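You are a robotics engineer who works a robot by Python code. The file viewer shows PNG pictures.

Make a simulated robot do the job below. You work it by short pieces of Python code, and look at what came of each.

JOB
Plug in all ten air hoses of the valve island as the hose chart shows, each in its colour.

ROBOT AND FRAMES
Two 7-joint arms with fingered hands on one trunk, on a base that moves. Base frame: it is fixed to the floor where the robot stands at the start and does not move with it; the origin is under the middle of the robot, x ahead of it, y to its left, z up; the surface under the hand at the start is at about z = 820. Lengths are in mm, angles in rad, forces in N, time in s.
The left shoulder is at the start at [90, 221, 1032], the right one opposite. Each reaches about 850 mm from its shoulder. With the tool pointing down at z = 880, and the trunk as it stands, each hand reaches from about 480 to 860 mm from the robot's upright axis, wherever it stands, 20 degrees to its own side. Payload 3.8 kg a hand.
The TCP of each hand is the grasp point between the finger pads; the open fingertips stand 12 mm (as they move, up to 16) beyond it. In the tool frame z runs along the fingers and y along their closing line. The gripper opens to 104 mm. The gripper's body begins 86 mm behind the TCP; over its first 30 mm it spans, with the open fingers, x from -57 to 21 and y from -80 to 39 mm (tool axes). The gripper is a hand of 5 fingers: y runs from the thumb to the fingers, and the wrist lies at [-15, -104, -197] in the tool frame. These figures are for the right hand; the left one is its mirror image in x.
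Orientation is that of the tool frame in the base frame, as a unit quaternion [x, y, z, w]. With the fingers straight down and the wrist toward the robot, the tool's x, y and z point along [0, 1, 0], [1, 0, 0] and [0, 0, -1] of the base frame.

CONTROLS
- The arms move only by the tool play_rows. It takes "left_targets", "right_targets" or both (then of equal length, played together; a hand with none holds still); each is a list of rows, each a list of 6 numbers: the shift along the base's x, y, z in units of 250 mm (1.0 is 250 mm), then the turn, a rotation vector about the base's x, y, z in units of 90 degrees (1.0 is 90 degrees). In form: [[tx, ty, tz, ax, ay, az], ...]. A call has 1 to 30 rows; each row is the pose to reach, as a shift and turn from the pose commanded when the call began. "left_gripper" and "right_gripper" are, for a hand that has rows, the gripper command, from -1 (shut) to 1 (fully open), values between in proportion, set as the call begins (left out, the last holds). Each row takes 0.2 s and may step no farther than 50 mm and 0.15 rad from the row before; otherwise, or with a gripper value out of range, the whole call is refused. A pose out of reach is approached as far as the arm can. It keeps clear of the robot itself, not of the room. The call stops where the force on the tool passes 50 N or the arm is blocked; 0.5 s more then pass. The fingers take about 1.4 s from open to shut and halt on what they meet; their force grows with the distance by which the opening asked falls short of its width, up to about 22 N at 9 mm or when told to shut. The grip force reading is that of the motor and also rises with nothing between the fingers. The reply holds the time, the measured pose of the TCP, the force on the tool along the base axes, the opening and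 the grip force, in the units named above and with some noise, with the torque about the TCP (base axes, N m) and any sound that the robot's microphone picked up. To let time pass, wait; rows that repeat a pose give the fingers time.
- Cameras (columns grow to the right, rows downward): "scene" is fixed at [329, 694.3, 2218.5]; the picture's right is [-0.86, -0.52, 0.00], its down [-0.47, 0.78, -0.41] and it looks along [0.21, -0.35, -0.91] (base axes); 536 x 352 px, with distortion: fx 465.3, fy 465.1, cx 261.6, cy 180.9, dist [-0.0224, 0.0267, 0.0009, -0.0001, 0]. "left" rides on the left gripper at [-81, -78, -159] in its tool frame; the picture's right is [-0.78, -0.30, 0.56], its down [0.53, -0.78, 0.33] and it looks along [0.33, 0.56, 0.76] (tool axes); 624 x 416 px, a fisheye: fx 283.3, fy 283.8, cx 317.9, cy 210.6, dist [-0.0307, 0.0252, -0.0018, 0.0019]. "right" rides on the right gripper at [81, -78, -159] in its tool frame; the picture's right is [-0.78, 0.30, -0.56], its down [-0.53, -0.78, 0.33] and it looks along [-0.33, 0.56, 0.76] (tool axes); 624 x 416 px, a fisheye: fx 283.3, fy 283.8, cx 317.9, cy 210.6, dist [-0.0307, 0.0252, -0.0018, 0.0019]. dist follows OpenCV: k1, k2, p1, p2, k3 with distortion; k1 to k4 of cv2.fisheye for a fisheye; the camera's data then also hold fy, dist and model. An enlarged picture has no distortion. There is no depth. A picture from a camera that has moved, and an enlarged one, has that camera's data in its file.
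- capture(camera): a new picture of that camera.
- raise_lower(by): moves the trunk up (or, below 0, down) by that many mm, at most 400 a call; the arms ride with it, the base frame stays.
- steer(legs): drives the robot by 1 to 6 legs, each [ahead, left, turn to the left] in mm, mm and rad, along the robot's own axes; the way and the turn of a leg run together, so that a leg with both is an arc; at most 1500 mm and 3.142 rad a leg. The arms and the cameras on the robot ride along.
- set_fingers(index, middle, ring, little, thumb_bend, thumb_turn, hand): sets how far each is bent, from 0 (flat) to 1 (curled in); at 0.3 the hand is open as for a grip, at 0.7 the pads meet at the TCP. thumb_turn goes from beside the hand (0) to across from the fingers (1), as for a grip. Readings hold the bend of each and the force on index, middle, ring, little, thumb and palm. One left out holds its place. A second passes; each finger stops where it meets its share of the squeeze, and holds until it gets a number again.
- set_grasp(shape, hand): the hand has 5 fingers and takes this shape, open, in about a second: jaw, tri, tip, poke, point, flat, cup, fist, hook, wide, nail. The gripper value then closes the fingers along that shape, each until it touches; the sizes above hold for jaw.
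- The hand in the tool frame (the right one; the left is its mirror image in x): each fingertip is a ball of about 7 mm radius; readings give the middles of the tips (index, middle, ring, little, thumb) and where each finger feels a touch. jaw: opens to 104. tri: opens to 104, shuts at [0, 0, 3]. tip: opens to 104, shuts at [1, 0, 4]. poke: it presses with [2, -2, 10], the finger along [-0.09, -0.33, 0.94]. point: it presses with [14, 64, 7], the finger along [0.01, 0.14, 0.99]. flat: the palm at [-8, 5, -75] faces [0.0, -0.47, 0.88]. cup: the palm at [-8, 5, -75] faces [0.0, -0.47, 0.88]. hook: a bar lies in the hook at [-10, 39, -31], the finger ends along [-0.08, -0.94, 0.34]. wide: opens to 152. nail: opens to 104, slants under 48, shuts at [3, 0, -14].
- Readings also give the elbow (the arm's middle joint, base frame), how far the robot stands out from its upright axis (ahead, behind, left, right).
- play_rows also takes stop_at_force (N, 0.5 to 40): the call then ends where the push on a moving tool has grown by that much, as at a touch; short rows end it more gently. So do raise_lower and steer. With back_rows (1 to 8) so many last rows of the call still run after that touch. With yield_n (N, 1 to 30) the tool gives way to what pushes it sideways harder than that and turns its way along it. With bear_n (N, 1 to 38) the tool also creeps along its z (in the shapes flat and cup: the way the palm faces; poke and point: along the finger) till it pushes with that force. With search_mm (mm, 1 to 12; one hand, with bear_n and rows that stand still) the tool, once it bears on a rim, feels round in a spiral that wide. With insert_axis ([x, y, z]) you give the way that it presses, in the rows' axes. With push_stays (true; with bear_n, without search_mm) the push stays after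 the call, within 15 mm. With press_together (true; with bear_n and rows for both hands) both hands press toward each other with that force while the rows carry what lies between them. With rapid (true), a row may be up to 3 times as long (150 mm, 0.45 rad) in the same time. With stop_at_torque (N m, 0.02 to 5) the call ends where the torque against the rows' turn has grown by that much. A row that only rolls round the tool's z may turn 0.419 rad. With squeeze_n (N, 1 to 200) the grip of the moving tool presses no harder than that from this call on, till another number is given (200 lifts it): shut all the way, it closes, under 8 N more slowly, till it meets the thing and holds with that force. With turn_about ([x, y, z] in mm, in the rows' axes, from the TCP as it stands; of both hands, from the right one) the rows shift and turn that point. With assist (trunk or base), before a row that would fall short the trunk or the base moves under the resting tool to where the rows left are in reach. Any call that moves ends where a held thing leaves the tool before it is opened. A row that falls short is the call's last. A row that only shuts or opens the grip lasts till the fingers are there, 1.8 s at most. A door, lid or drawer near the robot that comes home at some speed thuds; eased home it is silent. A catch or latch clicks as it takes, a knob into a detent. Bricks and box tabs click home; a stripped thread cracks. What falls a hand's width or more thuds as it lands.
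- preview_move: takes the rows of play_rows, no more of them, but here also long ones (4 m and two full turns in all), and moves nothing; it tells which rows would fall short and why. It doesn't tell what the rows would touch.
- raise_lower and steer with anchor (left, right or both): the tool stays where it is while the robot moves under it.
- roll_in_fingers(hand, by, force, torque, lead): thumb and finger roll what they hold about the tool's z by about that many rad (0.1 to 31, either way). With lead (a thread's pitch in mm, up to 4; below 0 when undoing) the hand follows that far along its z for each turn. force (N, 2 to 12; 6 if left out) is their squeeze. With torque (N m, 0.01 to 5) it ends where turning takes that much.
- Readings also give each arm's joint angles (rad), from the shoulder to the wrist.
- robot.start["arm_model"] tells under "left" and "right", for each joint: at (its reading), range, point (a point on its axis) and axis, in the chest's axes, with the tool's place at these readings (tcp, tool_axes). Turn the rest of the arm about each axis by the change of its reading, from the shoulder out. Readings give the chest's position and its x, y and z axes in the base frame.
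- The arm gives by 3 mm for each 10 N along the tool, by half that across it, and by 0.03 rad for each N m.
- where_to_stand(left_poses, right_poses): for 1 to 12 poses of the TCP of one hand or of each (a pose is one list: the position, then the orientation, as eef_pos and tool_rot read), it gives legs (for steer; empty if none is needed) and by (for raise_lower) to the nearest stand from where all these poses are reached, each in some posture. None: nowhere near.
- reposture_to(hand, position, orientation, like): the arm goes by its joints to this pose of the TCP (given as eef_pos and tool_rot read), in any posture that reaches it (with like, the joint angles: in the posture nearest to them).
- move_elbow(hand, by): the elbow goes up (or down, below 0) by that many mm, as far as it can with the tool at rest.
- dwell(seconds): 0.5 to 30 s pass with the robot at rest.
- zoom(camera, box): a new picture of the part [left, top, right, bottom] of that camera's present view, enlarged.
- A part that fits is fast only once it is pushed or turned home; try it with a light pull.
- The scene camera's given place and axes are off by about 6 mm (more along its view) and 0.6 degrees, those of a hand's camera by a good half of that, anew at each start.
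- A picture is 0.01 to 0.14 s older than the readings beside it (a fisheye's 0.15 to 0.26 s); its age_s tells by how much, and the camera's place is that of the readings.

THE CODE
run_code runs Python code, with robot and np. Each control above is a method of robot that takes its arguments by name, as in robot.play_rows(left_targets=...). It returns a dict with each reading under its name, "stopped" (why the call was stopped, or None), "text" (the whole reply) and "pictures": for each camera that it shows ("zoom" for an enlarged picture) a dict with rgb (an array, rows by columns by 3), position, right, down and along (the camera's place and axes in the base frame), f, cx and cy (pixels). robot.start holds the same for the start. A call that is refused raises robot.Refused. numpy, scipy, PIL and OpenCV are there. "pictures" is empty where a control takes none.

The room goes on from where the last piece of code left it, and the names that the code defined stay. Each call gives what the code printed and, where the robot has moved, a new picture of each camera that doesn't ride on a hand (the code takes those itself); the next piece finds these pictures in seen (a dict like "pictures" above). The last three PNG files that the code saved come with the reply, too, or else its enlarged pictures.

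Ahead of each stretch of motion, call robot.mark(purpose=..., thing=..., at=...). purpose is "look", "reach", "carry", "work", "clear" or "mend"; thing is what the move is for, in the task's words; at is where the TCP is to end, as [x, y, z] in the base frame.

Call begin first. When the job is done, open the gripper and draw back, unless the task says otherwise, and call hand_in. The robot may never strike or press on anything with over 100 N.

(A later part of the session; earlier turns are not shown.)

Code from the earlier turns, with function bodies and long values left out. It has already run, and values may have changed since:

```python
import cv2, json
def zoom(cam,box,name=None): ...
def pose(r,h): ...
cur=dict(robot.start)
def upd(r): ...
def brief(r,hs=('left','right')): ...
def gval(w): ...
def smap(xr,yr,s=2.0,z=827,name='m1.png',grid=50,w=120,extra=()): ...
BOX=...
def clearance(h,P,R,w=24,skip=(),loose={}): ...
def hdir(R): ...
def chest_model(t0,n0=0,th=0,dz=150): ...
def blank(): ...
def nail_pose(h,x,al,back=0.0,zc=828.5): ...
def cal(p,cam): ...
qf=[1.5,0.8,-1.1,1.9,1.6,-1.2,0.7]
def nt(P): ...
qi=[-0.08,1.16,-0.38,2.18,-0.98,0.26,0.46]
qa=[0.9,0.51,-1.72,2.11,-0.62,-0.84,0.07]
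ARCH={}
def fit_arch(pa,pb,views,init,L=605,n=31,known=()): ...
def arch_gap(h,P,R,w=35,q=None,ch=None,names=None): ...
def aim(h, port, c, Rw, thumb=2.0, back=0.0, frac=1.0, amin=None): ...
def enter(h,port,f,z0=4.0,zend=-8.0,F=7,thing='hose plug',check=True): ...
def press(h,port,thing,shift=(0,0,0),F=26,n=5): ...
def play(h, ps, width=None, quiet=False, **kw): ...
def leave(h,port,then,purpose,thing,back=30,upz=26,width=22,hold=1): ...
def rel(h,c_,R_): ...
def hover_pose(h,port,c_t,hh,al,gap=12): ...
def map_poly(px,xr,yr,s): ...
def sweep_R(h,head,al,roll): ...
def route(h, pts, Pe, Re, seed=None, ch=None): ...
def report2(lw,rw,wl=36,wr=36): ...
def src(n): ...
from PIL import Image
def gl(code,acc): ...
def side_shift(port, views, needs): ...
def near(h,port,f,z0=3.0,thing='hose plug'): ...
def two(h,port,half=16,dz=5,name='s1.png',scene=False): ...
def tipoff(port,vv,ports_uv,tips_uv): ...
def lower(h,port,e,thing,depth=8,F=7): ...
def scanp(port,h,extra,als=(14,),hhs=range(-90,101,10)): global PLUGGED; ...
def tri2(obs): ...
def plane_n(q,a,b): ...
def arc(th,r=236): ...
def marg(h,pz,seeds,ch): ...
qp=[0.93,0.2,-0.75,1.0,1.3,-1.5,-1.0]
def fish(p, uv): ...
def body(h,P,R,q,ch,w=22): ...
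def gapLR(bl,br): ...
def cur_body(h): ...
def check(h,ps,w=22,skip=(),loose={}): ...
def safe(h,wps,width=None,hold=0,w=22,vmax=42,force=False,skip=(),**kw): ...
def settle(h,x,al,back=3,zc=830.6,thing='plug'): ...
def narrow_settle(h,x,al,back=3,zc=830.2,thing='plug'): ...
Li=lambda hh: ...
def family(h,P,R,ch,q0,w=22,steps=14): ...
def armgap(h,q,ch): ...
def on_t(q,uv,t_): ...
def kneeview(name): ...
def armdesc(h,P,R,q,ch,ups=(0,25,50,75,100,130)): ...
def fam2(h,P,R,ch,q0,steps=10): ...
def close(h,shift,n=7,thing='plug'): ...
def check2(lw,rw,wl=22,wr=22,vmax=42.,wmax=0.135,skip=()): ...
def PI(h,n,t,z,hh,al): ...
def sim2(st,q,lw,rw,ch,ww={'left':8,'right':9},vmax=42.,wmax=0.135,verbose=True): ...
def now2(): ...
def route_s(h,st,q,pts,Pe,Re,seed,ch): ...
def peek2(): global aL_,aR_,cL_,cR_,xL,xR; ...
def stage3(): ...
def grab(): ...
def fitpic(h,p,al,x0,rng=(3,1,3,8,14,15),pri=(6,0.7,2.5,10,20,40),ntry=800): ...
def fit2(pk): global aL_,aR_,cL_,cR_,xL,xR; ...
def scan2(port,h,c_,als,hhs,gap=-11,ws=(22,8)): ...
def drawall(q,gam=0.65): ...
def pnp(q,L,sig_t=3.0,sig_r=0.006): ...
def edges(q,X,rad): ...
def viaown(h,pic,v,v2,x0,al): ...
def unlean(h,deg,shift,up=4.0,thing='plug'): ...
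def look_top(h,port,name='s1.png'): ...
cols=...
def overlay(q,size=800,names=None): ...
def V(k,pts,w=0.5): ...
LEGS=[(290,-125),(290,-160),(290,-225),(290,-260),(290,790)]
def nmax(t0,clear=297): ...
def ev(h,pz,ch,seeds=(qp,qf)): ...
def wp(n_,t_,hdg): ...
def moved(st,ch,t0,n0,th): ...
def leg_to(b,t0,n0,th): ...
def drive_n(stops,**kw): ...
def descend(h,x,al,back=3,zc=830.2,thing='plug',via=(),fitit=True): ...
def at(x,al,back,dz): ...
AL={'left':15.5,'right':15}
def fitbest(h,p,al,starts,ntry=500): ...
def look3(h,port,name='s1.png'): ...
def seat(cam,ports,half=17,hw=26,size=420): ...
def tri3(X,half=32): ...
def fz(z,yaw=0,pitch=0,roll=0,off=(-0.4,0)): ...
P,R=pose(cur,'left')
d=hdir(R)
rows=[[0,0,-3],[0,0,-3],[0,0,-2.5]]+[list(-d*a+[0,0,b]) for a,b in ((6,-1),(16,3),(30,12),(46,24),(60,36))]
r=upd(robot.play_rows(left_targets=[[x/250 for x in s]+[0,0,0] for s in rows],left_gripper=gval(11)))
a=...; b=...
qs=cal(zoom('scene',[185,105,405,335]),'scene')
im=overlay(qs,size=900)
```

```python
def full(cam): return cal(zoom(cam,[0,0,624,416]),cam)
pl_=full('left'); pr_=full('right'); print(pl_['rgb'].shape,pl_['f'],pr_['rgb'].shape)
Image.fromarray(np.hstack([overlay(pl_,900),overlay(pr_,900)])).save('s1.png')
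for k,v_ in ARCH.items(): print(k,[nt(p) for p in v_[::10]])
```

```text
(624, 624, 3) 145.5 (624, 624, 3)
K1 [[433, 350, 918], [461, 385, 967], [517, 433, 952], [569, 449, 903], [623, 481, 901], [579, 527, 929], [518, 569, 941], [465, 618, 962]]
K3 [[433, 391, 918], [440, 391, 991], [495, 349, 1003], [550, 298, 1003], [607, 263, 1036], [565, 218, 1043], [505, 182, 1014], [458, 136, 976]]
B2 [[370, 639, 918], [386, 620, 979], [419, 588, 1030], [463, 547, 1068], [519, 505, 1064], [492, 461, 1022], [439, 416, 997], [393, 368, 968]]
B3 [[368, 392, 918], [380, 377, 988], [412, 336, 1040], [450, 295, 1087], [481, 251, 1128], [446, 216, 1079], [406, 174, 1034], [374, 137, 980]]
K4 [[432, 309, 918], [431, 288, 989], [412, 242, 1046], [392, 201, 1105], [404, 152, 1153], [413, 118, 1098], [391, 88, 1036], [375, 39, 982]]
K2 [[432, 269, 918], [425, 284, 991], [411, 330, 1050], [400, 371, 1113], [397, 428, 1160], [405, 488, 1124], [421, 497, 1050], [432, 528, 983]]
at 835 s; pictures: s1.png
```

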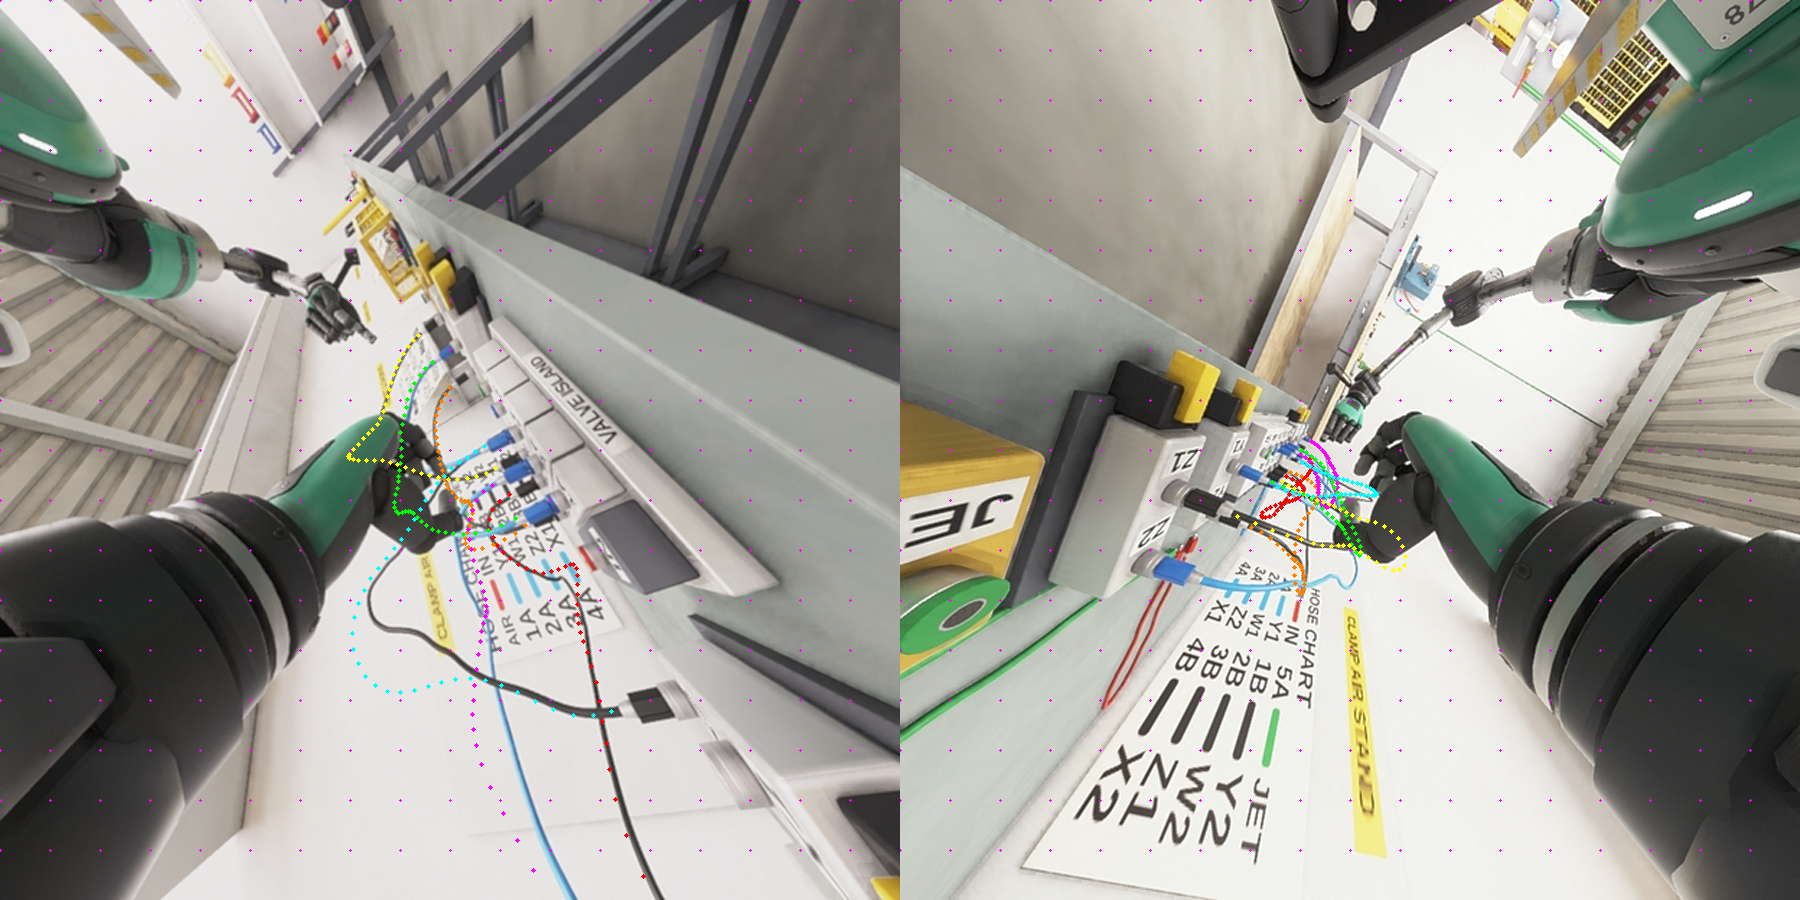

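```python
ks=qs['rgb'].shape[1]/900; kl=624/900
S=lambda L:[(u*ks,v*ks) for u,v in L]; Lq=lambda L:[(u*kl,v*kl) for u,v in L]
ini=lambda k:[nt(p) for p in ARCH[k][8:-8:10]]
ARCH['B4']=fit_arch('3A','Z2',[(qs,S([(506,300),(511,275),(513,230),(512,180),(500,140),(493,105),(497,88),(520,100),(545,104),(575,98),(600,100)]),1),(pr_,Lq([(330,585),(380,586),(410,580),(432,577),(450,586),(458,575),(450,550),(430,525),(410,500)]),0.7)],[(385,295,1000),(430,250,1060),(500,180,1110),(480,100,1060),(440,40,990)])
ARCH['K2']=fit_arch('4B','X2',[(qs,S([(325,415),(335,395),(370,350),(400,315),(430,282),(455,262),(478,250)]),1),(pl_,Lq([(600,713),(560,705),(500,682),(450,660),(410,636),(378,622),(370,595),(385,565),(403,545)]),1)],ini('K2'))
ARCH['B3']=fit_arch('1A','Y1',[(qs,S([(457,340),(460,290),(460,230),(452,185),(452,155),(470,138),(495,140),(515,160),(550,170),(590,180)]),1)],ini('B3'),known=[(481,251,1128)])
Image.fromarray(np.hstack([cv2.copyMakeBorder(overlay(qs,900),0,311,0,0,0),overlay(pl_,900)])).save('s1.png')
```

```text
3A Z2 cost 35 [[368, 310, 918], [386, 274, 959], [419, 234, 988], [440, 220, 1042], [467, 216, 1095], [504, 186, 1116], [490, 156, 1071], [454, 114, 1049], [427, 69, 1022], [423, 32, 976], [431, 20, 918]]
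4B X2 cost 27 [[432, 269, 918], [453, 256, 972], [463, 268, 1027], [440, 314, 1055], [415, 357, 1086], [410, 386, 1137], [416, 436, 1126], [425, 467, 1076], [432, 502, 1028], [436, 530, 975], [434, 544, 918]]
1A Y1 cost 16 [[368, 392, 918], [378, 384, 977], [394, 368, 1033], [415, 343, 1085], [450, 314, 1124], [486, 270, 1133], [475, 223, 1099], [448, 204, 1048], [417, 169, 1009], [387, 133, 971], [366, 115, 918]]
at 835 s; pictures: s1.png
```

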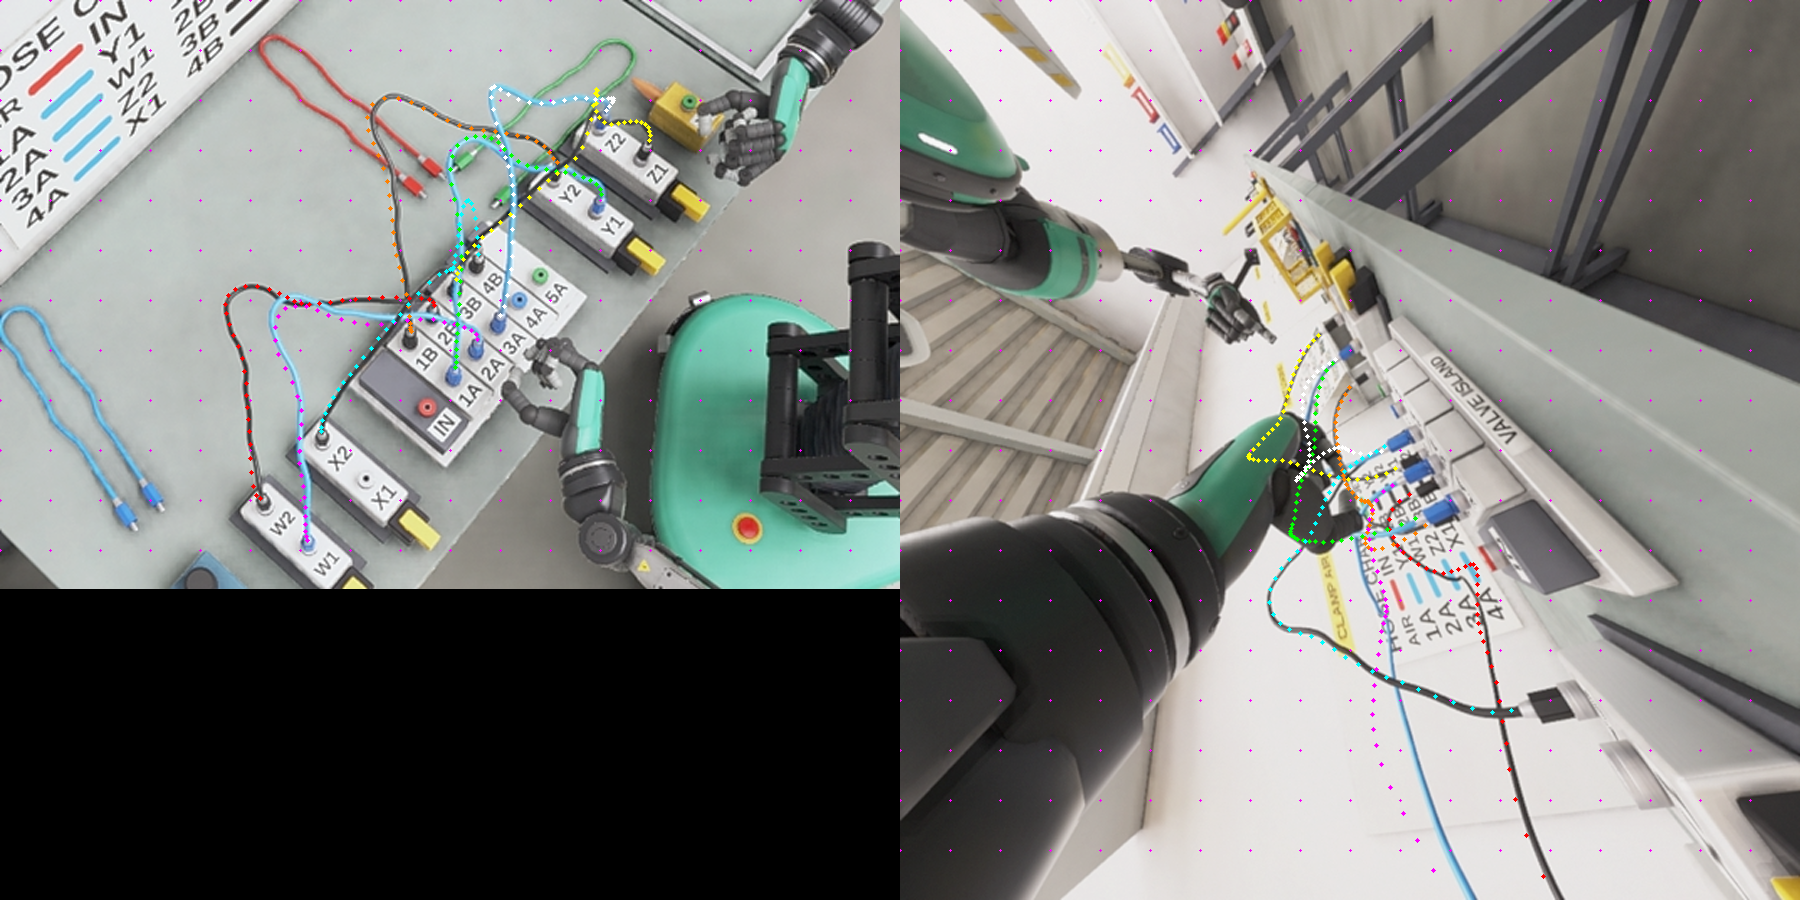

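```python
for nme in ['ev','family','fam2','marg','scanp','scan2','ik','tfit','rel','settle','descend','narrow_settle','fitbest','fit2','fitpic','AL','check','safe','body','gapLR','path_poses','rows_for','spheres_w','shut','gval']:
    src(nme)
print('qf',qf,'qp',qp,'qa',qa,'qi',qi); print(BOX); blank()
```

```text
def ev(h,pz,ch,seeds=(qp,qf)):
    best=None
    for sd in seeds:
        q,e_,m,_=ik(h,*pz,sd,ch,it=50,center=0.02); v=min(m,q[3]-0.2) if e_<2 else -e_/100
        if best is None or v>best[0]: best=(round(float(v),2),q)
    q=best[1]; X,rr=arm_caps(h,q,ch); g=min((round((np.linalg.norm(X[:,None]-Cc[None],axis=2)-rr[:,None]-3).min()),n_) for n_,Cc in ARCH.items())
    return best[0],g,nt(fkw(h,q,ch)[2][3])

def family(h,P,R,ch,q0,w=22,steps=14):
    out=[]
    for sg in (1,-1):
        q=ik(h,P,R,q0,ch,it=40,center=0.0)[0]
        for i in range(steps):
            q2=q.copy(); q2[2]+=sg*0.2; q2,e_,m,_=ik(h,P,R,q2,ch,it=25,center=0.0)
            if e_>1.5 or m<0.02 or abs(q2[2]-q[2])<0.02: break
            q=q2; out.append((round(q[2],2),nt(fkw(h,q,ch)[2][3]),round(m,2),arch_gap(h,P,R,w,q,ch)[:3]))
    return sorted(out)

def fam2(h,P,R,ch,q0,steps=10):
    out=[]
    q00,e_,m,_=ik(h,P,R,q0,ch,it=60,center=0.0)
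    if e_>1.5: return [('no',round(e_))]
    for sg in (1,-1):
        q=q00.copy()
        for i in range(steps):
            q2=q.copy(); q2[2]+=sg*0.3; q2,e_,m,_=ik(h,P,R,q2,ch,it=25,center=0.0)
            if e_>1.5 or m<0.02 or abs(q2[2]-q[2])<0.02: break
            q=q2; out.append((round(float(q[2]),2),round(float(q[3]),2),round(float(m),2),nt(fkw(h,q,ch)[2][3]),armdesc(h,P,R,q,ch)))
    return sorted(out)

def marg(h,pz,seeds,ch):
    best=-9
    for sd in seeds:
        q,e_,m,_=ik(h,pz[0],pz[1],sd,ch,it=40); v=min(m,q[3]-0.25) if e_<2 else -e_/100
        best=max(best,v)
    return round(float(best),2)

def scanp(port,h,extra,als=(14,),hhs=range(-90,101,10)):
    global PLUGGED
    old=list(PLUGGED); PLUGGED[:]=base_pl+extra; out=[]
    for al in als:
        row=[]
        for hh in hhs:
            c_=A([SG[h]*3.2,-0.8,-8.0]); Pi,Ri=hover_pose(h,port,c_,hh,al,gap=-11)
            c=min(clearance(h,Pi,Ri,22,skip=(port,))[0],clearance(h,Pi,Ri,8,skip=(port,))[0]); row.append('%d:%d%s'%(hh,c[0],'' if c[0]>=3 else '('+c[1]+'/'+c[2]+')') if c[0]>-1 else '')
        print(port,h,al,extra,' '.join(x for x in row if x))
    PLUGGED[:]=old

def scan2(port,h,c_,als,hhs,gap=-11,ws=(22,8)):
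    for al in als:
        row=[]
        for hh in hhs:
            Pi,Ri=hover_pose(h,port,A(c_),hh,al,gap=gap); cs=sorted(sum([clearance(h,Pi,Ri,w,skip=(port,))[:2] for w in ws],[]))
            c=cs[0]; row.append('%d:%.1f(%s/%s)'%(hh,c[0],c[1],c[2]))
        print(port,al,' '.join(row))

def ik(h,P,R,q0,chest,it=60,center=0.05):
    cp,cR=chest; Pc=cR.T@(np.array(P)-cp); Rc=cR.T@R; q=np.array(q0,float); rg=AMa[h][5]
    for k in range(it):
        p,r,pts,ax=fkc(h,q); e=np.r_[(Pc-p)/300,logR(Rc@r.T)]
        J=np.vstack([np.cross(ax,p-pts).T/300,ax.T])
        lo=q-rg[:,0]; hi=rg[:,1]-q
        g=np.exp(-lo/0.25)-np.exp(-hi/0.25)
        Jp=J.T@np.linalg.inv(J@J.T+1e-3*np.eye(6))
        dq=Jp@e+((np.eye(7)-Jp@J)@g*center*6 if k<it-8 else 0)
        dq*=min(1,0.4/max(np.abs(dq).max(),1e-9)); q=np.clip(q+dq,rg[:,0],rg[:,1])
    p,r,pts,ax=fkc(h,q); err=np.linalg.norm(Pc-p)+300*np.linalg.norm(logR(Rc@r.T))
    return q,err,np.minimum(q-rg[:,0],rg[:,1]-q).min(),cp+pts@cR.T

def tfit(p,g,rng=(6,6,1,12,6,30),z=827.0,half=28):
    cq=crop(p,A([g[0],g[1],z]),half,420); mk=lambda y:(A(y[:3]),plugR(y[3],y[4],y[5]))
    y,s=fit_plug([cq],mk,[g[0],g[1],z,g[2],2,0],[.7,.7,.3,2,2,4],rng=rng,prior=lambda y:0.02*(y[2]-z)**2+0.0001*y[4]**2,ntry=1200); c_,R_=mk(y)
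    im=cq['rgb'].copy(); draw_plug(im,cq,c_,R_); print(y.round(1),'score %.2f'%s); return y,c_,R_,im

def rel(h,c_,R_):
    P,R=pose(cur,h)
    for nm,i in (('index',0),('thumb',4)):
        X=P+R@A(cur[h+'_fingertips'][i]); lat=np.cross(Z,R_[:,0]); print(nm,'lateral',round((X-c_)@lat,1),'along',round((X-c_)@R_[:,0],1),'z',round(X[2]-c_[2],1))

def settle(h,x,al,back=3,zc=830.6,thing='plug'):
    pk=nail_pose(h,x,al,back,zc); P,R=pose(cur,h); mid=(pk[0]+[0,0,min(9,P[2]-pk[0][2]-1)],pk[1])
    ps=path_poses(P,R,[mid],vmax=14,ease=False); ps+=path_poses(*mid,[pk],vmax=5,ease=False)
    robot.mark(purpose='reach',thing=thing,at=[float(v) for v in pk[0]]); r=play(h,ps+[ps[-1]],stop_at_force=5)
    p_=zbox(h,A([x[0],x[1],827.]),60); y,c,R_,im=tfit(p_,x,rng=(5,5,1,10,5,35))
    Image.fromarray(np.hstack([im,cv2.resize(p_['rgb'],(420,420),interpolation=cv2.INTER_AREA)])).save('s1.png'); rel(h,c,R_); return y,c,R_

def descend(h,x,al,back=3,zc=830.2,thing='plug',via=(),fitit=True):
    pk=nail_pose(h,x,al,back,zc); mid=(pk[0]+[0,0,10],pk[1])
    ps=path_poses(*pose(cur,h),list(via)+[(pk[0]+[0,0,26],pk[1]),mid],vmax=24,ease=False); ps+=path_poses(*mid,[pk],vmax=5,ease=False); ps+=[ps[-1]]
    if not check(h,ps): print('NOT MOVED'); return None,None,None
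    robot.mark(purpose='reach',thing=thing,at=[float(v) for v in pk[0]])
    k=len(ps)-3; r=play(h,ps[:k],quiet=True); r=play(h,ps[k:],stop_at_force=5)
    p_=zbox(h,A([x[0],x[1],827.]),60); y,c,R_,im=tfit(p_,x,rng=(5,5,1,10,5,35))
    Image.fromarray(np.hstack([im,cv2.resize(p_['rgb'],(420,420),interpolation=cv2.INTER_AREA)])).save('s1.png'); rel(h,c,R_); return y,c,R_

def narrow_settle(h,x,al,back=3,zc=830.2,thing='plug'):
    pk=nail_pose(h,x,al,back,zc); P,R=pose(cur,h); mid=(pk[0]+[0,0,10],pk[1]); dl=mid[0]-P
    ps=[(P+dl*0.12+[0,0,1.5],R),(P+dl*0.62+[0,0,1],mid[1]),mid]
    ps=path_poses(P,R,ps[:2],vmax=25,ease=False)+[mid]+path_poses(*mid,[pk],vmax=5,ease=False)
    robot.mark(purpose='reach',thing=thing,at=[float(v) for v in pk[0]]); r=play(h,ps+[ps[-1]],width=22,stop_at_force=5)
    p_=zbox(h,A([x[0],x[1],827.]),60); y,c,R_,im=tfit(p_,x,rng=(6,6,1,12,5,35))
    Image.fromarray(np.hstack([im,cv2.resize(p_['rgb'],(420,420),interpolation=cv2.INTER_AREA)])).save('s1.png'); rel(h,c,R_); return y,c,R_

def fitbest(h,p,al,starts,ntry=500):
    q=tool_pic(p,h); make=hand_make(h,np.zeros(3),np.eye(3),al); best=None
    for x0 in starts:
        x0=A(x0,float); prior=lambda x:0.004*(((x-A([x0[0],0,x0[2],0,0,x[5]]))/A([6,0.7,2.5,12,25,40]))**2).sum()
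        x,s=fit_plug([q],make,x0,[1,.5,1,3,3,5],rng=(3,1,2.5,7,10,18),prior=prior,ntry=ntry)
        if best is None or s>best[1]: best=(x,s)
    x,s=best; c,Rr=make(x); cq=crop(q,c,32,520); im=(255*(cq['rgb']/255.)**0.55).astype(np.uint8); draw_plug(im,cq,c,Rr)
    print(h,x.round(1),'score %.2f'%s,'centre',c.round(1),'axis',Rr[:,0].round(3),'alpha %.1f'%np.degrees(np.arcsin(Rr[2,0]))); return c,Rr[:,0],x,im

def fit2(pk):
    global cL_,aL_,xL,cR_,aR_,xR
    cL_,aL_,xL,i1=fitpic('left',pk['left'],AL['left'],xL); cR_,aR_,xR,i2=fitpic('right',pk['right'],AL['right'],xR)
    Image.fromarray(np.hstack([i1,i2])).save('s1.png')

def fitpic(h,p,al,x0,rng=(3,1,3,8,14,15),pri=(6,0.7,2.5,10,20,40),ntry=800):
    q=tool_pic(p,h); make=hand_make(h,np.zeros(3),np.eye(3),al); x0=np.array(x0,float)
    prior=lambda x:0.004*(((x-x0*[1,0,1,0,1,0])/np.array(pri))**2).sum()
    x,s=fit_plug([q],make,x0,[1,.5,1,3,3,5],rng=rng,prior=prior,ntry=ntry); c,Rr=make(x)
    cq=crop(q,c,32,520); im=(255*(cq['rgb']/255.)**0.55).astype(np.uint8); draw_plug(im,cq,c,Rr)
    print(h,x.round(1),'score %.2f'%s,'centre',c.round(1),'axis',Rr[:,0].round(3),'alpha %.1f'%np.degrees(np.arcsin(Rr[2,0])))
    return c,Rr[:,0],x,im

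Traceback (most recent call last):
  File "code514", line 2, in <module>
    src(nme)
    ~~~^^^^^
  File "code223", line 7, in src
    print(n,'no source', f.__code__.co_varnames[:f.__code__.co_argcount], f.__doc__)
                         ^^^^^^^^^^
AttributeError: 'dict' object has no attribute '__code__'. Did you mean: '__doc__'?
at 835 s; pictures: none, as the robot has not moved
```

```python
ts,im=smap((520,960),(480,820),s=2.5,name='m1.png'); print(im.shape); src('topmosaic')
```

```text
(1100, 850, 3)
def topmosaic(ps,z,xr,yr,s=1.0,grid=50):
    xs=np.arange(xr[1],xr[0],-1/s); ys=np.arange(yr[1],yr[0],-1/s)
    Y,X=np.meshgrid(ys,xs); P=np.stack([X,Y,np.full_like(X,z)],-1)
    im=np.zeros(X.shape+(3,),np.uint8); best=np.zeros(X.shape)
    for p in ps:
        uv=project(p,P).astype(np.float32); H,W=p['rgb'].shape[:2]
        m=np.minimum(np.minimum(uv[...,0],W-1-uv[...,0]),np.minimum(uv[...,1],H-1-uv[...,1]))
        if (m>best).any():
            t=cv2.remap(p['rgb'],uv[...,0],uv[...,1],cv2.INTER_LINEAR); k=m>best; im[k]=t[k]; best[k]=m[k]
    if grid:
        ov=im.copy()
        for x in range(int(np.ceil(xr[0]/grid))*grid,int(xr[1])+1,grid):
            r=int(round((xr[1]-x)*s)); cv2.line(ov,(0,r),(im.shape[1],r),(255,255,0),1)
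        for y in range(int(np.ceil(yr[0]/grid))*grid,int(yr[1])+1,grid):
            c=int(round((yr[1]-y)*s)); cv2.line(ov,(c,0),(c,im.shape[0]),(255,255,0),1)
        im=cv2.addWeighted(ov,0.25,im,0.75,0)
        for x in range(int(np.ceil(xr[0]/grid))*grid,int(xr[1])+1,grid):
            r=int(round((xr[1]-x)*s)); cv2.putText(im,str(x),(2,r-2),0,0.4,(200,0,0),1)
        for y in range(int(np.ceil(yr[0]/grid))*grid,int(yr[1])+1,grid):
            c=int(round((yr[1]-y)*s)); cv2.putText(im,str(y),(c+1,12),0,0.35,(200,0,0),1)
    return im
at 835 s; pictures: m1.png
```

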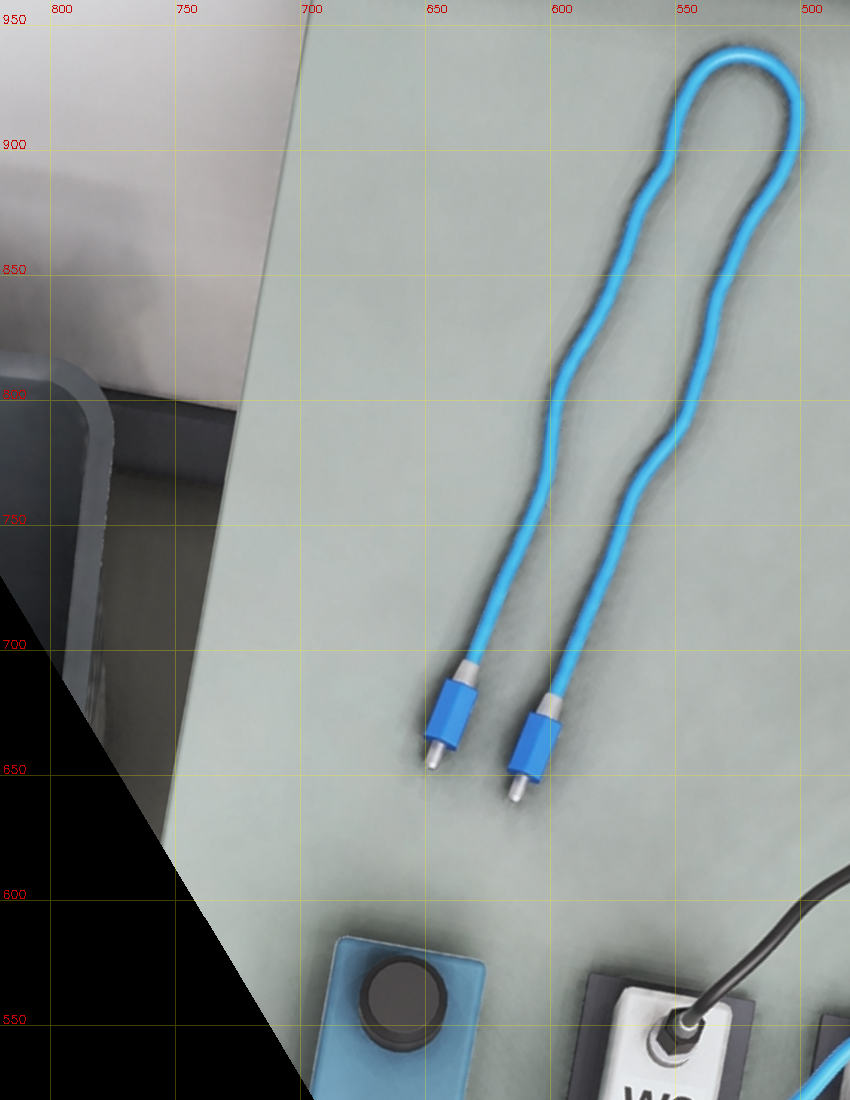

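```python
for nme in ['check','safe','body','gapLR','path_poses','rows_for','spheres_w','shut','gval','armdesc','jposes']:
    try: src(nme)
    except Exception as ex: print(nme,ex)
print('qf',qf,'qp',qp,'qa',qa,'qi',qi); print(BOX); print(AL); blank()
```

```text
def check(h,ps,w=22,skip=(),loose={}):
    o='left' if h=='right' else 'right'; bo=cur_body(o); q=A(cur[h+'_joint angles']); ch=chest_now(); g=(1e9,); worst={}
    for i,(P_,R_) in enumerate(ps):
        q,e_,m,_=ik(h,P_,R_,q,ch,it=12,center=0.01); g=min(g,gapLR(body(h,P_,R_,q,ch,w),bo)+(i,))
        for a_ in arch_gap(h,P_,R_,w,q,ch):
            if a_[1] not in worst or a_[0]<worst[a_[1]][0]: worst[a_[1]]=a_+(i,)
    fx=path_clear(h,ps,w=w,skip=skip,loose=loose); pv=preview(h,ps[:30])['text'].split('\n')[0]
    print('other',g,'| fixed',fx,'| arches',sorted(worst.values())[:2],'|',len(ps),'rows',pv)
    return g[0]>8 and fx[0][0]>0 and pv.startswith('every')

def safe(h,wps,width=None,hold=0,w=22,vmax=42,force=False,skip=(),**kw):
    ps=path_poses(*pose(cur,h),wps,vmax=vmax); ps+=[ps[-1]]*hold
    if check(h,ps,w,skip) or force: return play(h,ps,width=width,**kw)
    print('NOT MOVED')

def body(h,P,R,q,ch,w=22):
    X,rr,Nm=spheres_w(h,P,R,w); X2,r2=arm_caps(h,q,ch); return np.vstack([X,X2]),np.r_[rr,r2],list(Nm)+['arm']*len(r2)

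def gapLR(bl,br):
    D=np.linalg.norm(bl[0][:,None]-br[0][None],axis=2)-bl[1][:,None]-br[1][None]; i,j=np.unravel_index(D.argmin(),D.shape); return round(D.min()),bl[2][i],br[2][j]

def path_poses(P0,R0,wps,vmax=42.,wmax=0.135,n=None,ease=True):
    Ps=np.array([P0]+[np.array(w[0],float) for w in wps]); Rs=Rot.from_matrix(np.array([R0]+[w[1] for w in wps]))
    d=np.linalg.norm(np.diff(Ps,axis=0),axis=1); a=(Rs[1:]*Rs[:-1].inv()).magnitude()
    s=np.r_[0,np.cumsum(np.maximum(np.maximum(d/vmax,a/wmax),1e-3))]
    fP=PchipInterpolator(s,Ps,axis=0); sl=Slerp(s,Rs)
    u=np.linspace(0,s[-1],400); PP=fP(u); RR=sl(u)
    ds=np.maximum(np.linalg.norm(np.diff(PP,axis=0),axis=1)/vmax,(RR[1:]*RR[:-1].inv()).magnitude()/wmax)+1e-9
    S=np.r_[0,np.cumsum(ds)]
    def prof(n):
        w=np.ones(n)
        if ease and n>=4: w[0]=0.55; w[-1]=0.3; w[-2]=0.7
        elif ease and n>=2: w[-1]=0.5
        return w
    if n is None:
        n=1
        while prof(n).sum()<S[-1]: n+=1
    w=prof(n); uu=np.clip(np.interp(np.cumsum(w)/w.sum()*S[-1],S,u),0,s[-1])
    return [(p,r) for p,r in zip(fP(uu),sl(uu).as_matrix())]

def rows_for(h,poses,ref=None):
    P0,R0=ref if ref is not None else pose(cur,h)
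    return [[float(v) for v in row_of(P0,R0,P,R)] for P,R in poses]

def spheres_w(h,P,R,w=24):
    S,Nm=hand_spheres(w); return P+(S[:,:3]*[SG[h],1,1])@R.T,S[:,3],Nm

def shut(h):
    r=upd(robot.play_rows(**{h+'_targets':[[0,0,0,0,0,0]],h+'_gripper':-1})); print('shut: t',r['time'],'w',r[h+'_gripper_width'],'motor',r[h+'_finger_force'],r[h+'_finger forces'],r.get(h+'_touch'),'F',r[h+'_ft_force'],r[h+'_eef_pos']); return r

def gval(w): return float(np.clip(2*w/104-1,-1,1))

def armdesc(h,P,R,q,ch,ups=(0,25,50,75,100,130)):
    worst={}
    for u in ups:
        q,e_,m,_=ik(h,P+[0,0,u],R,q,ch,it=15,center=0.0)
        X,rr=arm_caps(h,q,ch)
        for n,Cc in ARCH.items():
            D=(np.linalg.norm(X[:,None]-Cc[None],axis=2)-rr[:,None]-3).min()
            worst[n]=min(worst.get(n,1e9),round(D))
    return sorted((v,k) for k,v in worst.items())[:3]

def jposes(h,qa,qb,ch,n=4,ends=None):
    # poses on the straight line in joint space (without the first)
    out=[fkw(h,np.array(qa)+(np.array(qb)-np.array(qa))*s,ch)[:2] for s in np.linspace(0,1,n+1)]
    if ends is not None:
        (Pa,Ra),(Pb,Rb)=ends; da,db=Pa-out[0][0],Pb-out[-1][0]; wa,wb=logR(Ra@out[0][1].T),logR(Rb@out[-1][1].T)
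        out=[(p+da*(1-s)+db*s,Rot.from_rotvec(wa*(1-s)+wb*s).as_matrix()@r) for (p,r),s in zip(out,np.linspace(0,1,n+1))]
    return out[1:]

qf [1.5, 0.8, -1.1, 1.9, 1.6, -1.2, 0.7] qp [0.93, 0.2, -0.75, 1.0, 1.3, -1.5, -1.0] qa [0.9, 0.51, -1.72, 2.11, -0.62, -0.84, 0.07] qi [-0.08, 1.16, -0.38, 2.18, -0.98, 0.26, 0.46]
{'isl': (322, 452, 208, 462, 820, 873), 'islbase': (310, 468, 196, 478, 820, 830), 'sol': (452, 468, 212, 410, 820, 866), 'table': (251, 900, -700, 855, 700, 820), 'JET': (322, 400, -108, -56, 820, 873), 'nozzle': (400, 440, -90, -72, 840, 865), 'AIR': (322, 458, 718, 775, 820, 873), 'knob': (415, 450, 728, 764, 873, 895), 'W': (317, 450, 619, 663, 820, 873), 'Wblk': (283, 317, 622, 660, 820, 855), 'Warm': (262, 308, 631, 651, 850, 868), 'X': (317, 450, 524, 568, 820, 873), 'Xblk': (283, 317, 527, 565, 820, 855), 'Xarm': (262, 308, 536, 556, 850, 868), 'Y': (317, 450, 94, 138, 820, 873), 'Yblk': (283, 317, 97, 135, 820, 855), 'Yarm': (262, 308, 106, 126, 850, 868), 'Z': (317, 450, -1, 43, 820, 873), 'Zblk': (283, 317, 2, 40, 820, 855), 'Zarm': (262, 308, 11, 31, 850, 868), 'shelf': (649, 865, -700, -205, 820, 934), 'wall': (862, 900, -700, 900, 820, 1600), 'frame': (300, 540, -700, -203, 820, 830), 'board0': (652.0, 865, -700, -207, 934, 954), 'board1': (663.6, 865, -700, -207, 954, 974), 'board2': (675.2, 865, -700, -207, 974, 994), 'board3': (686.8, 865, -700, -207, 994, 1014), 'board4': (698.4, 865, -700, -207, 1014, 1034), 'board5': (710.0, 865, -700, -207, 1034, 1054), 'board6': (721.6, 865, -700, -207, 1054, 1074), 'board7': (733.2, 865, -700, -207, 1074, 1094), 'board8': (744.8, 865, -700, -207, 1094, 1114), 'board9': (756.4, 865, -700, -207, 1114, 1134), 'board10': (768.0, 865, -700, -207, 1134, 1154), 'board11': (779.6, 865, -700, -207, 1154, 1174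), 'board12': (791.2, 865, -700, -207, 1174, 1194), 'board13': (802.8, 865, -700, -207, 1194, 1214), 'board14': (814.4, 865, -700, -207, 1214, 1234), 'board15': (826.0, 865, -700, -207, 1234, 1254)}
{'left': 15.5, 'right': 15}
at 835 s; pictures: b.png
```

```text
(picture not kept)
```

```python
B1a=(674,639.6,160.8); B1b=(661.2,606.4,159.3)
pL=nail_pose('left',B1a,16,3.5,830.2); pR=nail_pose('right',B1b,16,3.5,830.2)
print(clearance('left',*pL,22,loose={'b':B1b})[:3],arch_gap('left',*pL,22)[:2])
print(clearance('right',*pR,22,loose={'a':B1a})[:3],arch_gap('right',*pR,22)[:2])
print(LEGS)
for t0 in (560,620,680,740,800):
  for th in (-20,0,20):
    for dz in (93,150):
        n0=nmax(t0); ch=chest_model(t0,n0,th,dz)
        print(t0,round(n0),th,dz,'L',ev('left',pL,ch),'R',ev('right',pR,ch))
blank()
```

```text
[(-6.8, 'b', 'idx'), (2.9, 'table', 'idx'), (91.6, 'AIR', 'idx')] [(139, 'K1', 'idx', [435, 639, 918]), (196, 'B2', 'idx', [370, 639, 918])]
[(-6.8, 'a', 'idx'), (2.9, 'table', 'idx'), (63.5, 'hW2', 'cam')] [(28, 'K1', 'cam', [470, 613, 961]), (73, 'B2', 'cam', [416, 592, 1026])]
[(290, -125), (290, -160), (290, -225), (290, -260), (290, 790)]
560 46 -20 93 L (0.61, (244, 'K1'), [353, 974, 1073]) R (-2.84, (-8, 'B3'), [311, 377, 1091])
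560 46 -20 150 L (0.64, (241, 'K1'), [354, 952, 1106]) R (-0.88, (-13, 'K2'), [265, 390, 1071])
560 46 0 93 L (0.45, (230, 'K1'), [334, 939, 1044]) R (0.45, (-43, 'B3'), [377, 352, 1029])
560 46 0 150 L (0.47, (218, 'K1'), [330, 893, 1087]) R (0.29, (-15, 'K2'), [345, 400, 1080])
560 46 20 93 L (-0.19, (193, 'K1'), [302, 851, 1062]) R (1.02, (-29, 'K3'), [438, 307, 1020])
560 46 20 150 L (-0.53, (193, 'K1'), [276, 839, 1101]) R (0.93, (-35, 'K2'), [415, 328, 1064])
620 46 -20 93 L (0.65, (251, 'K1'), [372, 1013, 1058]) R (-0.79, (-15, 'K2'), [304, 441, 1060])
620 46 -20 150 L (0.69, (249, 'K1'), [368, 990, 1095]) R (-0.9, (-17, 'K2'), [268, 427, 1070])
620 46 0 93 L (0.5, (241, 'K1'), [347, 974, 1038]) R (0.64, (-42, 'B3'), [371, 357, 1022])
620 46 0 150 L (0.52, (231, 'K1'), [338, 929, 1083]) R (0.52, (-7, 'K2'), [347, 394, 1069])
620 46 20 93 L (-0.16, (207, 'K1'), [307, 881, 1061]) R (0.9, (-23, 'K3'), [423, 317, 1025])
620 46 20 150 L (-0.5, (205, 'K1'), [280, 873, 1099]) R (1.08, (-33, 'B3'), [404, 337, 1068])
680 14 -20 93 L (0.63, (252, 'K1'), [376, 1022, 1042]) R (-0.44, (-1, 'K2'), [274, 495, 1063])
680 14 -20 150 L (0.66, (249, 'K1'), [367, 994, 1082]) R (-1.08, (-18, 'K2'), [240, 471, 1075])
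680 14 0 93 L (0.5, (239, 'K1'), [344, 965, 1044]) R (0.71, (2, 'K2'), [337, 396, 1026])
680 14 0 150 L (-0.05, (214, 'K1'), [326, 879, 1098]) R (0.56, (-20, 'K2'), [317, 441, 1075])
680 14 20 93 L (-0.5, (205, 'K1'), [278, 862, 1081]) R (0.95, (-41, 'B3'), [380, 350, 1033])
680 14 20 150 L (-0.81, (201, 'K1'), [253, 857, 1118]) R (1.01, (-7, 'B3'), [366, 373, 1073])
740 -3 -20 93 L (0.63, (253, 'K1'), [382, 1033, 1035]) R (-0.35, (3, 'B2'), [255, 519, 1044])
740 -3 -20 150 L (0.66, (250, 'K1'), [368, 999, 1079]) R (-0.68, (-19, 'B2'), [234, 568, 1115])
740 -3 0 93 L (0.29, (229, 'K1'), [333, 937, 1044]) R (0.75, (-18, 'K2'), [314, 431, 1029])
740 -3 0 150 L (-0.31, (220, 'K1'), [308, 901, 1109]) R (0.5, (0, 'B2'), [300, 480, 1079])
740 -3 20 93 L (-1.35, (265, 'K1'), [261, 922, 1080]) R (0.9, (-5, 'B3'), [349, 384, 1041])
740 -3 20 150 L (-1.46, (255, 'K1'), [235, 912, 1118]) R (0.95, (-19, 'K2'), [339, 408, 1080])
800 -7 -20 93 L (0.65, (253, 'K1'), [392, 1046, 1033]) R (-0.22, (-12, 'B2'), [259, 605, 1082])
800 -7 -20 150 L (0.58, (251, 'K1'), [372, 1005, 1080]) R (-0.58, (-5, 'B2'), [233, 610, 1117])
800 -7 0 93 L (-0.13, (228, 'K1'), [323, 929, 1075]) R (0.7, (-15, 'K2'), [299, 461, 1031])
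800 -7 0 150 L (-0.5, (224, 'K1'), [293, 919, 1116]) R (0.51, (-12, 'B2'), [290, 511, 1080])
800 -7 20 93 L (-2.07, (311, 'K1'), [250, 1021, 1042]) R (0.86, (-18, 'K2'), [326, 417, 1053])
800 -7 20 150 L (-2.18, (309, 'K1'), [229, 972, 1113]) R (0.9, (-14, 'K2'), [321, 441, 1089])
at 835 s; pictures: b.png
```

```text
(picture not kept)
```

```python
for (t0,th,dz) in ((680,0,93),(680,0,150),(680,10,190),(740,0,150),(800,0,150),(800,15,150),(880,0,150),(620,0,190)):
    n0=nmax(t0); ch=chest_model(t0,n0,th,dz); print('stand',t0,round(n0),th,dz)
    for row in fam2('right',*pR,ch,qp): print('    ',row)
blank()
```

```text
'B2'), (35, 'K1'), (42, 'K2')])
     (0.62, 0.83, 0.07, [276, 581, 1062], [(-24, 'B2'), (37, 'K1'), (49, 'K2')])
stand 740 -3 0 150
     (-2.05, 0.7, 0.21, [319, 485, 1136], [(-23, 'B2'), (23, 'K2'), (61, 'K1')])
     (-1.92, 0.7, 0.34, [317, 481, 1128], [(-23, 'B2'), (18, 'K2'), (60, 'K1')])
     (-1.8, 0.7, 0.48, [314, 478, 1119], [(-24, 'B2'), (14, 'K2'), (58, 'K1')])
     (-1.67, 0.7, 0.61, [311, 477, 1109], [(-20, 'B2'), (10, 'K2'), (56, 'K1')])
     (-1.53, 0.7, 0.65, [308, 476, 1100], [(-22, 'B2'), (7, 'K2'), (54, 'K1')])
     (-1.4, 0.7, 0.64, [304, 477, 1090], [(-27, 'B2'), (5, 'K2'), (52, 'K1')])
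     (-1.26, 0.7, 0.63, [300, 480, 1080], [(-24, 'B2'), (4, 'K2'), (49, 'K1')])
     (-1.12, 0.7, 0.61, [296, 484, 1071], [(-21, 'B2'), (4, 'K2'), (47, 'K1')])
     (-0.98, 0.7, 0.59, [293, 489, 1062], [(-24, 'B2'), (6, 'K2'), (44, 'K1')])
     (-0.84, 0.7, 0.55, [289, 496, 1054], [(-25, 'B2'), (7, 'K2'), (41, 'K1')])
     (-0.56, 0.7, 0.48, [282, 513, 1041], [(-24, 'B2'), (12, 'K2'), (37, 'K1')])
     (-0.43, 0.7, 0.43, [279, 523, 1036], [(-25, 'B2'), (16, 'K2'), (35, 'K1')])
     (-0.3, 0.7, 0.38, [277, 533, 1033], [(-21, 'B2'), (20, 'K2'), (32, 'K1')])
     (-0.17, 0.7, 0.33, [275, 544, 1032], [(-21, 'B2'), (25, 'K2'), (30, 'K1')])
     (-0.04, 0.7, 0.28, [273, 555, 1032], [(-24, 'B2'), (29, 'K1'), (30, 'K2')])
     (0.09, 0.7, 0.23, [272, 566, 1033], [(-26, 'B2'), (29, 'K1'), (35, 'K2')])
     (0.22, 0.7, 0.18, [272, 576, 1035], [(-24, 'B2'), (28, 'K1'), (41, 'K2')])
     (0.36, 0.7, 0.13, [272, 586, 1039], [(-22, 'B2'), (29, 'K1'), (46, 'K2')])
     (0.49, 0.7, 0.09, [273, 596, 1045], [(-19, 'B2'), (30, 'K1'), (51, 'K2')])
     (0.63, 0.7, 0.04, [274, 604, 1051], [(-17, 'B2'), (32, 'K1'), (56, 'K2')])
stand 800 -7 0 150
     (-2.07, 0.71, 0.18, [311, 515, 1139], [(-19, 'B2'), (39, 'K2'), (61, 'K1')])
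     (-1.94, 0.71, 0.31, [308, 511, 1131], [(-19, 'B2'), (34, 'K2'), (59, 'K1')])
     (-1.81, 0.71, 0.45, [305, 508, 1122], [(-19, 'B2'), (30, 'K2'), (57, 'K1')])
     (-1.67, 0.71, 0.58, [301, 507, 1112], [(-24, 'B2'), (27, 'K2'), (55, 'K1')])
     (-1.53, 0.71, 0.68, [298, 506, 1102], [(-25, 'B2'), (24, 'K2'), (53, 'K1')])
     (-1.38, 0.71, 0.68, [294, 507, 1092], [(-24, 'B2'), (22, 'K2'), (50, 'K1')])
     (-1.24, 0.71, 0.68, [291, 510, 1082], [(-20, 'B2'), (21, 'K2'), (48, 'K1')])
     (-1.09, 0.71, 0.68, [287, 514, 1072], [(-25, 'B2'), (20, 'K2'), (45, 'K1')])
     (-0.95, 0.71, 0.63, [284, 520, 1063], [(-25, 'B2'), (20, 'K2'), (42, 'K1')])
     (-0.81, 0.71, 0.59, [281, 527, 1055], [(-23, 'B2'), (22, 'K2'), (39, 'K1')])
     (-0.53, 0.71, 0.5, [276, 544, 1041], [(-20, 'B2'), (27, 'K2'), (33, 'K1')])
     (-0.4, 0.71, 0.45, [274, 554, 1036], [(-21, 'B2'), (30, 'K2'), (31, 'K1')])
     (-0.27, 0.71, 0.41, [272, 564, 1033], [(-24, 'B2'), (29, 'K1'), (34, 'K2')])
     (-0.14, 0.71, 0.38, [271, 575, 1031], [(-26, 'B2'), (27, 'K1'), (39, 'K2')])
     (-0.01, 0.71, 0.35, [271, 586, 1030], [(-23, 'B2'), (26, 'K1'), (44, 'K2')])
     (0.12, 0.71, 0.32, [271, 597, 1031], [(-21, 'B2'), (26, 'K1'), (48, 'K2')])
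     (0.25, 0.71, 0.28, [271, 607, 1033], [(-21, 'B2'), (25, 'K1'), (53, 'K2')])
     (0.37, 0.71, 0.23, [272, 618, 1037], [(-17, 'B2'), (26, 'K1'), (58, 'K2')])
     (0.5, 0.71, 0.19, [274, 627, 1041], [(-11, 'B2'), (27, 'K1'), (63, 'K2')])
     (0.63, 0.71, 0.14, [276, 636, 1047], [(-5, 'B2'), (29, 'K1'), (68, 'K2')])
stand 800 -7 15 150
     (-2.0, 1.18, 0.34, [343, 459, 1158], [(-20, 'B2'), (14, 'K2'), (65, 'K1')])
     (-1.86, 1.18, 0.45, [338, 455, 1146], [(-23, 'B2'), (8, 'K2'), (63, 'K1')])
     (-1.71, 1.18, 0.56, [333, 451, 1133], [(-26, 'B2'), (2, 'K2'), (61, 'K1')])
     (-1.56, 1.18, 0.67, [328, 449, 1119], [(-22, 'B2'), (-4, 'K2'), (59, 'K1')])
     (-1.4, 1.18, 0.77, [322, 449, 1105], [(-20, 'B2'), (-8, 'K2'), (56, 'K1')])
     (-1.24, 1.18, 0.88, [317, 450, 1090], [(-22, 'B2'), (-10, 'K2'), (53, 'K1')])
     (-1.08, 1.18, 0.83, [311, 453, 1075], [(-20, 'B2'), (-13, 'K2'), (50, 'K1')])
     (-0.93, 1.18, 0.77, [305, 458, 1059], [(-20, 'B2'), (-13, 'K2'), (46, 'K1')])
     (-0.78, 1.18, 0.7, [299, 465, 1044], [(-25, 'B2'), (-10, 'K2'), (42, 'K1')])
     (-0.63, 1.18, 0.64, [293, 475, 1029], [(-22, 'B2'), (-9, 'K2'), (37, 'K1')])
     (-0.37, 1.18, 0.5, [283, 500, 1003], [(-23, 'B2'), (-4, 'K2'), (28, 'K1')])
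     (-0.26, 1.18, 0.44, [280, 514, 993], [(-23, 'B2'), (1, 'K2'), (23, 'K1')])
     (-0.16, 1.18, 0.39, [277, 529, 985], [(-20, 'B2'), (6, 'K2'), (18, 'K1')])
     (-0.06, 1.18, 0.33, [274, 545, 978], [(-23, 'B2'), (13, 'K2'), (14, 'K1')])
     (0.04, 1.18, 0.28, [272, 561, 974], [(-23, 'B2'), (10, 'K1'), (20, 'K2')])
     (0.13, 1.18, 0.24, [271, 577, 971], [(-23, 'B2'), (7, 'K1'), (27, 'K2')])
     (0.21, 1.18, 0.2, [271, 593, 970], [(-26, 'B2'), (4, 'K1'), (34, 'K2')])
     (0.3, 1.18, 0.16, [271, 609, 971], [(-23, 'B2'), (2, 'K1'), (42, 'K2')])
     (0.38, 1.18, 0.13, [272, 625, 973], [(-23, 'B2'), (0, 'K1'), (49, 'K2')])
     (0.47, 1.18, 0.11, [274, 640, 976], [(-23, 'B2'), (1, 'K1'), (56, 'K2')])
stand 880 7 0 150
     (-2.09, 0.82, 0.18, [309, 542, 1148], [(-7, 'B2'), (54, 'K2'), (62, 'K1')])
     (-1.95, 0.82, 0.31, [305, 538, 1138], [(-12, 'B2'), (49, 'K2'), (60, 'K1')])
     (-1.81, 0.82, 0.44, [301, 535, 1128], [(-17, 'B2'), (45, 'K2'), (58, 'K1')])
     (-1.66, 0.82, 0.57, [297, 533, 1117], [(-22, 'B2'), (41, 'K2'), (55, 'K1')])
     (-1.51, 0.82, 0.7, [292, 533, 1105], [(-25, 'B2'), (37, 'K2'), (52, 'K1')])
     (-1.36, 0.82, 0.71, [288, 534, 1093], [(-25, 'B2'), (35, 'K2'), (49, 'K1')])
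     (-1.21, 0.82, 0.67, [285, 538, 1081], [(-22, 'B2'), (33, 'K2'), (46, 'K1')])
     (-1.06, 0.82, 0.62, [281, 542, 1070], [(-21, 'B2'), (33, 'K2'), (42, 'K1')])
     (-0.91, 0.82, 0.57, [278, 549, 1059], [(-22, 'B2'), (33, 'K2'), (39, 'K1')])
     (-0.76, 0.82, 0.51, [275, 557, 1048], [(-22, 'B2'), (35, 'K1'), (35, 'K2')])
     (-0.49, 0.82, 0.41, [271, 577, 1032], [(-24, 'B2'), (27, 'K1'), (40, 'K2')])
     (-0.36, 0.82, 0.37, [271, 588, 1025], [(-24, 'B2'), (24, 'K1'), (43, 'K2')])
     (-0.23, 0.82, 0.32, [270, 600, 1020], [(-23, 'B2'), (21, 'K1'), (47, 'K2')])
     (-0.11, 0.82, 0.28, [270, 612, 1017], [(-25, 'B2'), (19, 'K1'), (52, 'K2')])
     (0.01, 0.82, 0.24, [271, 624, 1015], [(-21, 'B2'), (17, 'K1'), (57, 'K2')])
     (0.12, 0.82, 0.21, [273, 637, 1015], [(-14, 'B2'), (17, 'K1'), (62, 'K2')])
     (0.24, 0.82, 0.19, [275, 649, 1016], [(-7, 'B2'), (17, 'K1'), (67, 'K2')])
     (0.35, 0.82, 0.17, [277, 660, 1019], [(0, 'B2'), (18, 'K1'), (73, 'K2')])
     (0.47, 0.82, 0.15, [279, 671, 1023], [(7, 'B2'), (20, 'K1'), (78, 'K2')])
     (0.58, 0.82, 0.14, [282, 681, 1028], [(14, 'B2'), (23, 'K1'), (83, 'K2')])
stand 620 46 0 190
     (-2.07, 0.52, 0.2, [341, 449, 1147], [(-18, 'B2'), (-3, 'K2'), (63, 'K1')])
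     (-1.96, 0.52, 0.33, [340, 447, 1141], [(-21, 'B2'), (-7, 'K2'), (63, 'K1')])
     (-1.84, 0.52, 0.34, [338, 445, 1135], [(-23, 'B2'), (-13, 'K2'), (62, 'K1')])
     (-1.71, 0.52, 0.35, [336, 443, 1129], [(-23, 'B2'), (-17, 'K2'), (61, 'K1')])
     (-1.59, 0.52, 0.35, [333, 443, 1123], [(-21, 'B2'), (-19, 'K2'), (60, 'K1')])
     (-1.46, 0.52, 0.35, [330, 443, 1117], [(-22, 'K2'), (-18, 'B2'), (56, 'B3')])
     (-1.32, 0.52, 0.34, [327, 444, 1111], [(-24, 'K2'), (-19, 'B2'), (52, 'B3')])
     (-1.19, 0.52, 0.33, [323, 447, 1105], [(-22, 'K2'), (-20, 'B2'), (50, 'B3')])
     (-1.05, 0.52, 0.31, [320, 450, 1099], [(-19, 'K2'), (-18, 'B2'), (50, 'B3')])
     (-0.91, 0.52, 0.29, [316, 454, 1094], [(-17, 'B2'), (-12, 'K2'), (53, 'B3')])
     (-0.64, 0.52, 0.24, [309, 464, 1087], [(-21, 'B2'), (-6, 'K2'), (52, 'K1')])
     (-0.5, 0.52, 0.2, [305, 471, 1084], [(-25, 'B2'), (-2, 'K2'), (51, 'K1')])
     (-0.35, 0.52, 0.16, [302, 478, 1083], [(-27, 'B2'), (3, 'K2'), (50, 'K1')])
     (-0.21, 0.52, 0.12, [299, 485, 1083], [(-22, 'B2'), (7, 'K2'), (50, 'K1')])
     (-0.07, 0.52, 0.08, [297, 492, 1083], [(-23, 'B2'), (12, 'K2'), (49, 'K1')])
     (0.08, 0.52, 0.04, [295, 499, 1085], [(-28, 'B2'), (16, 'K2'), (49, 'K1')])
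at 835 s; pictures: b.png
```

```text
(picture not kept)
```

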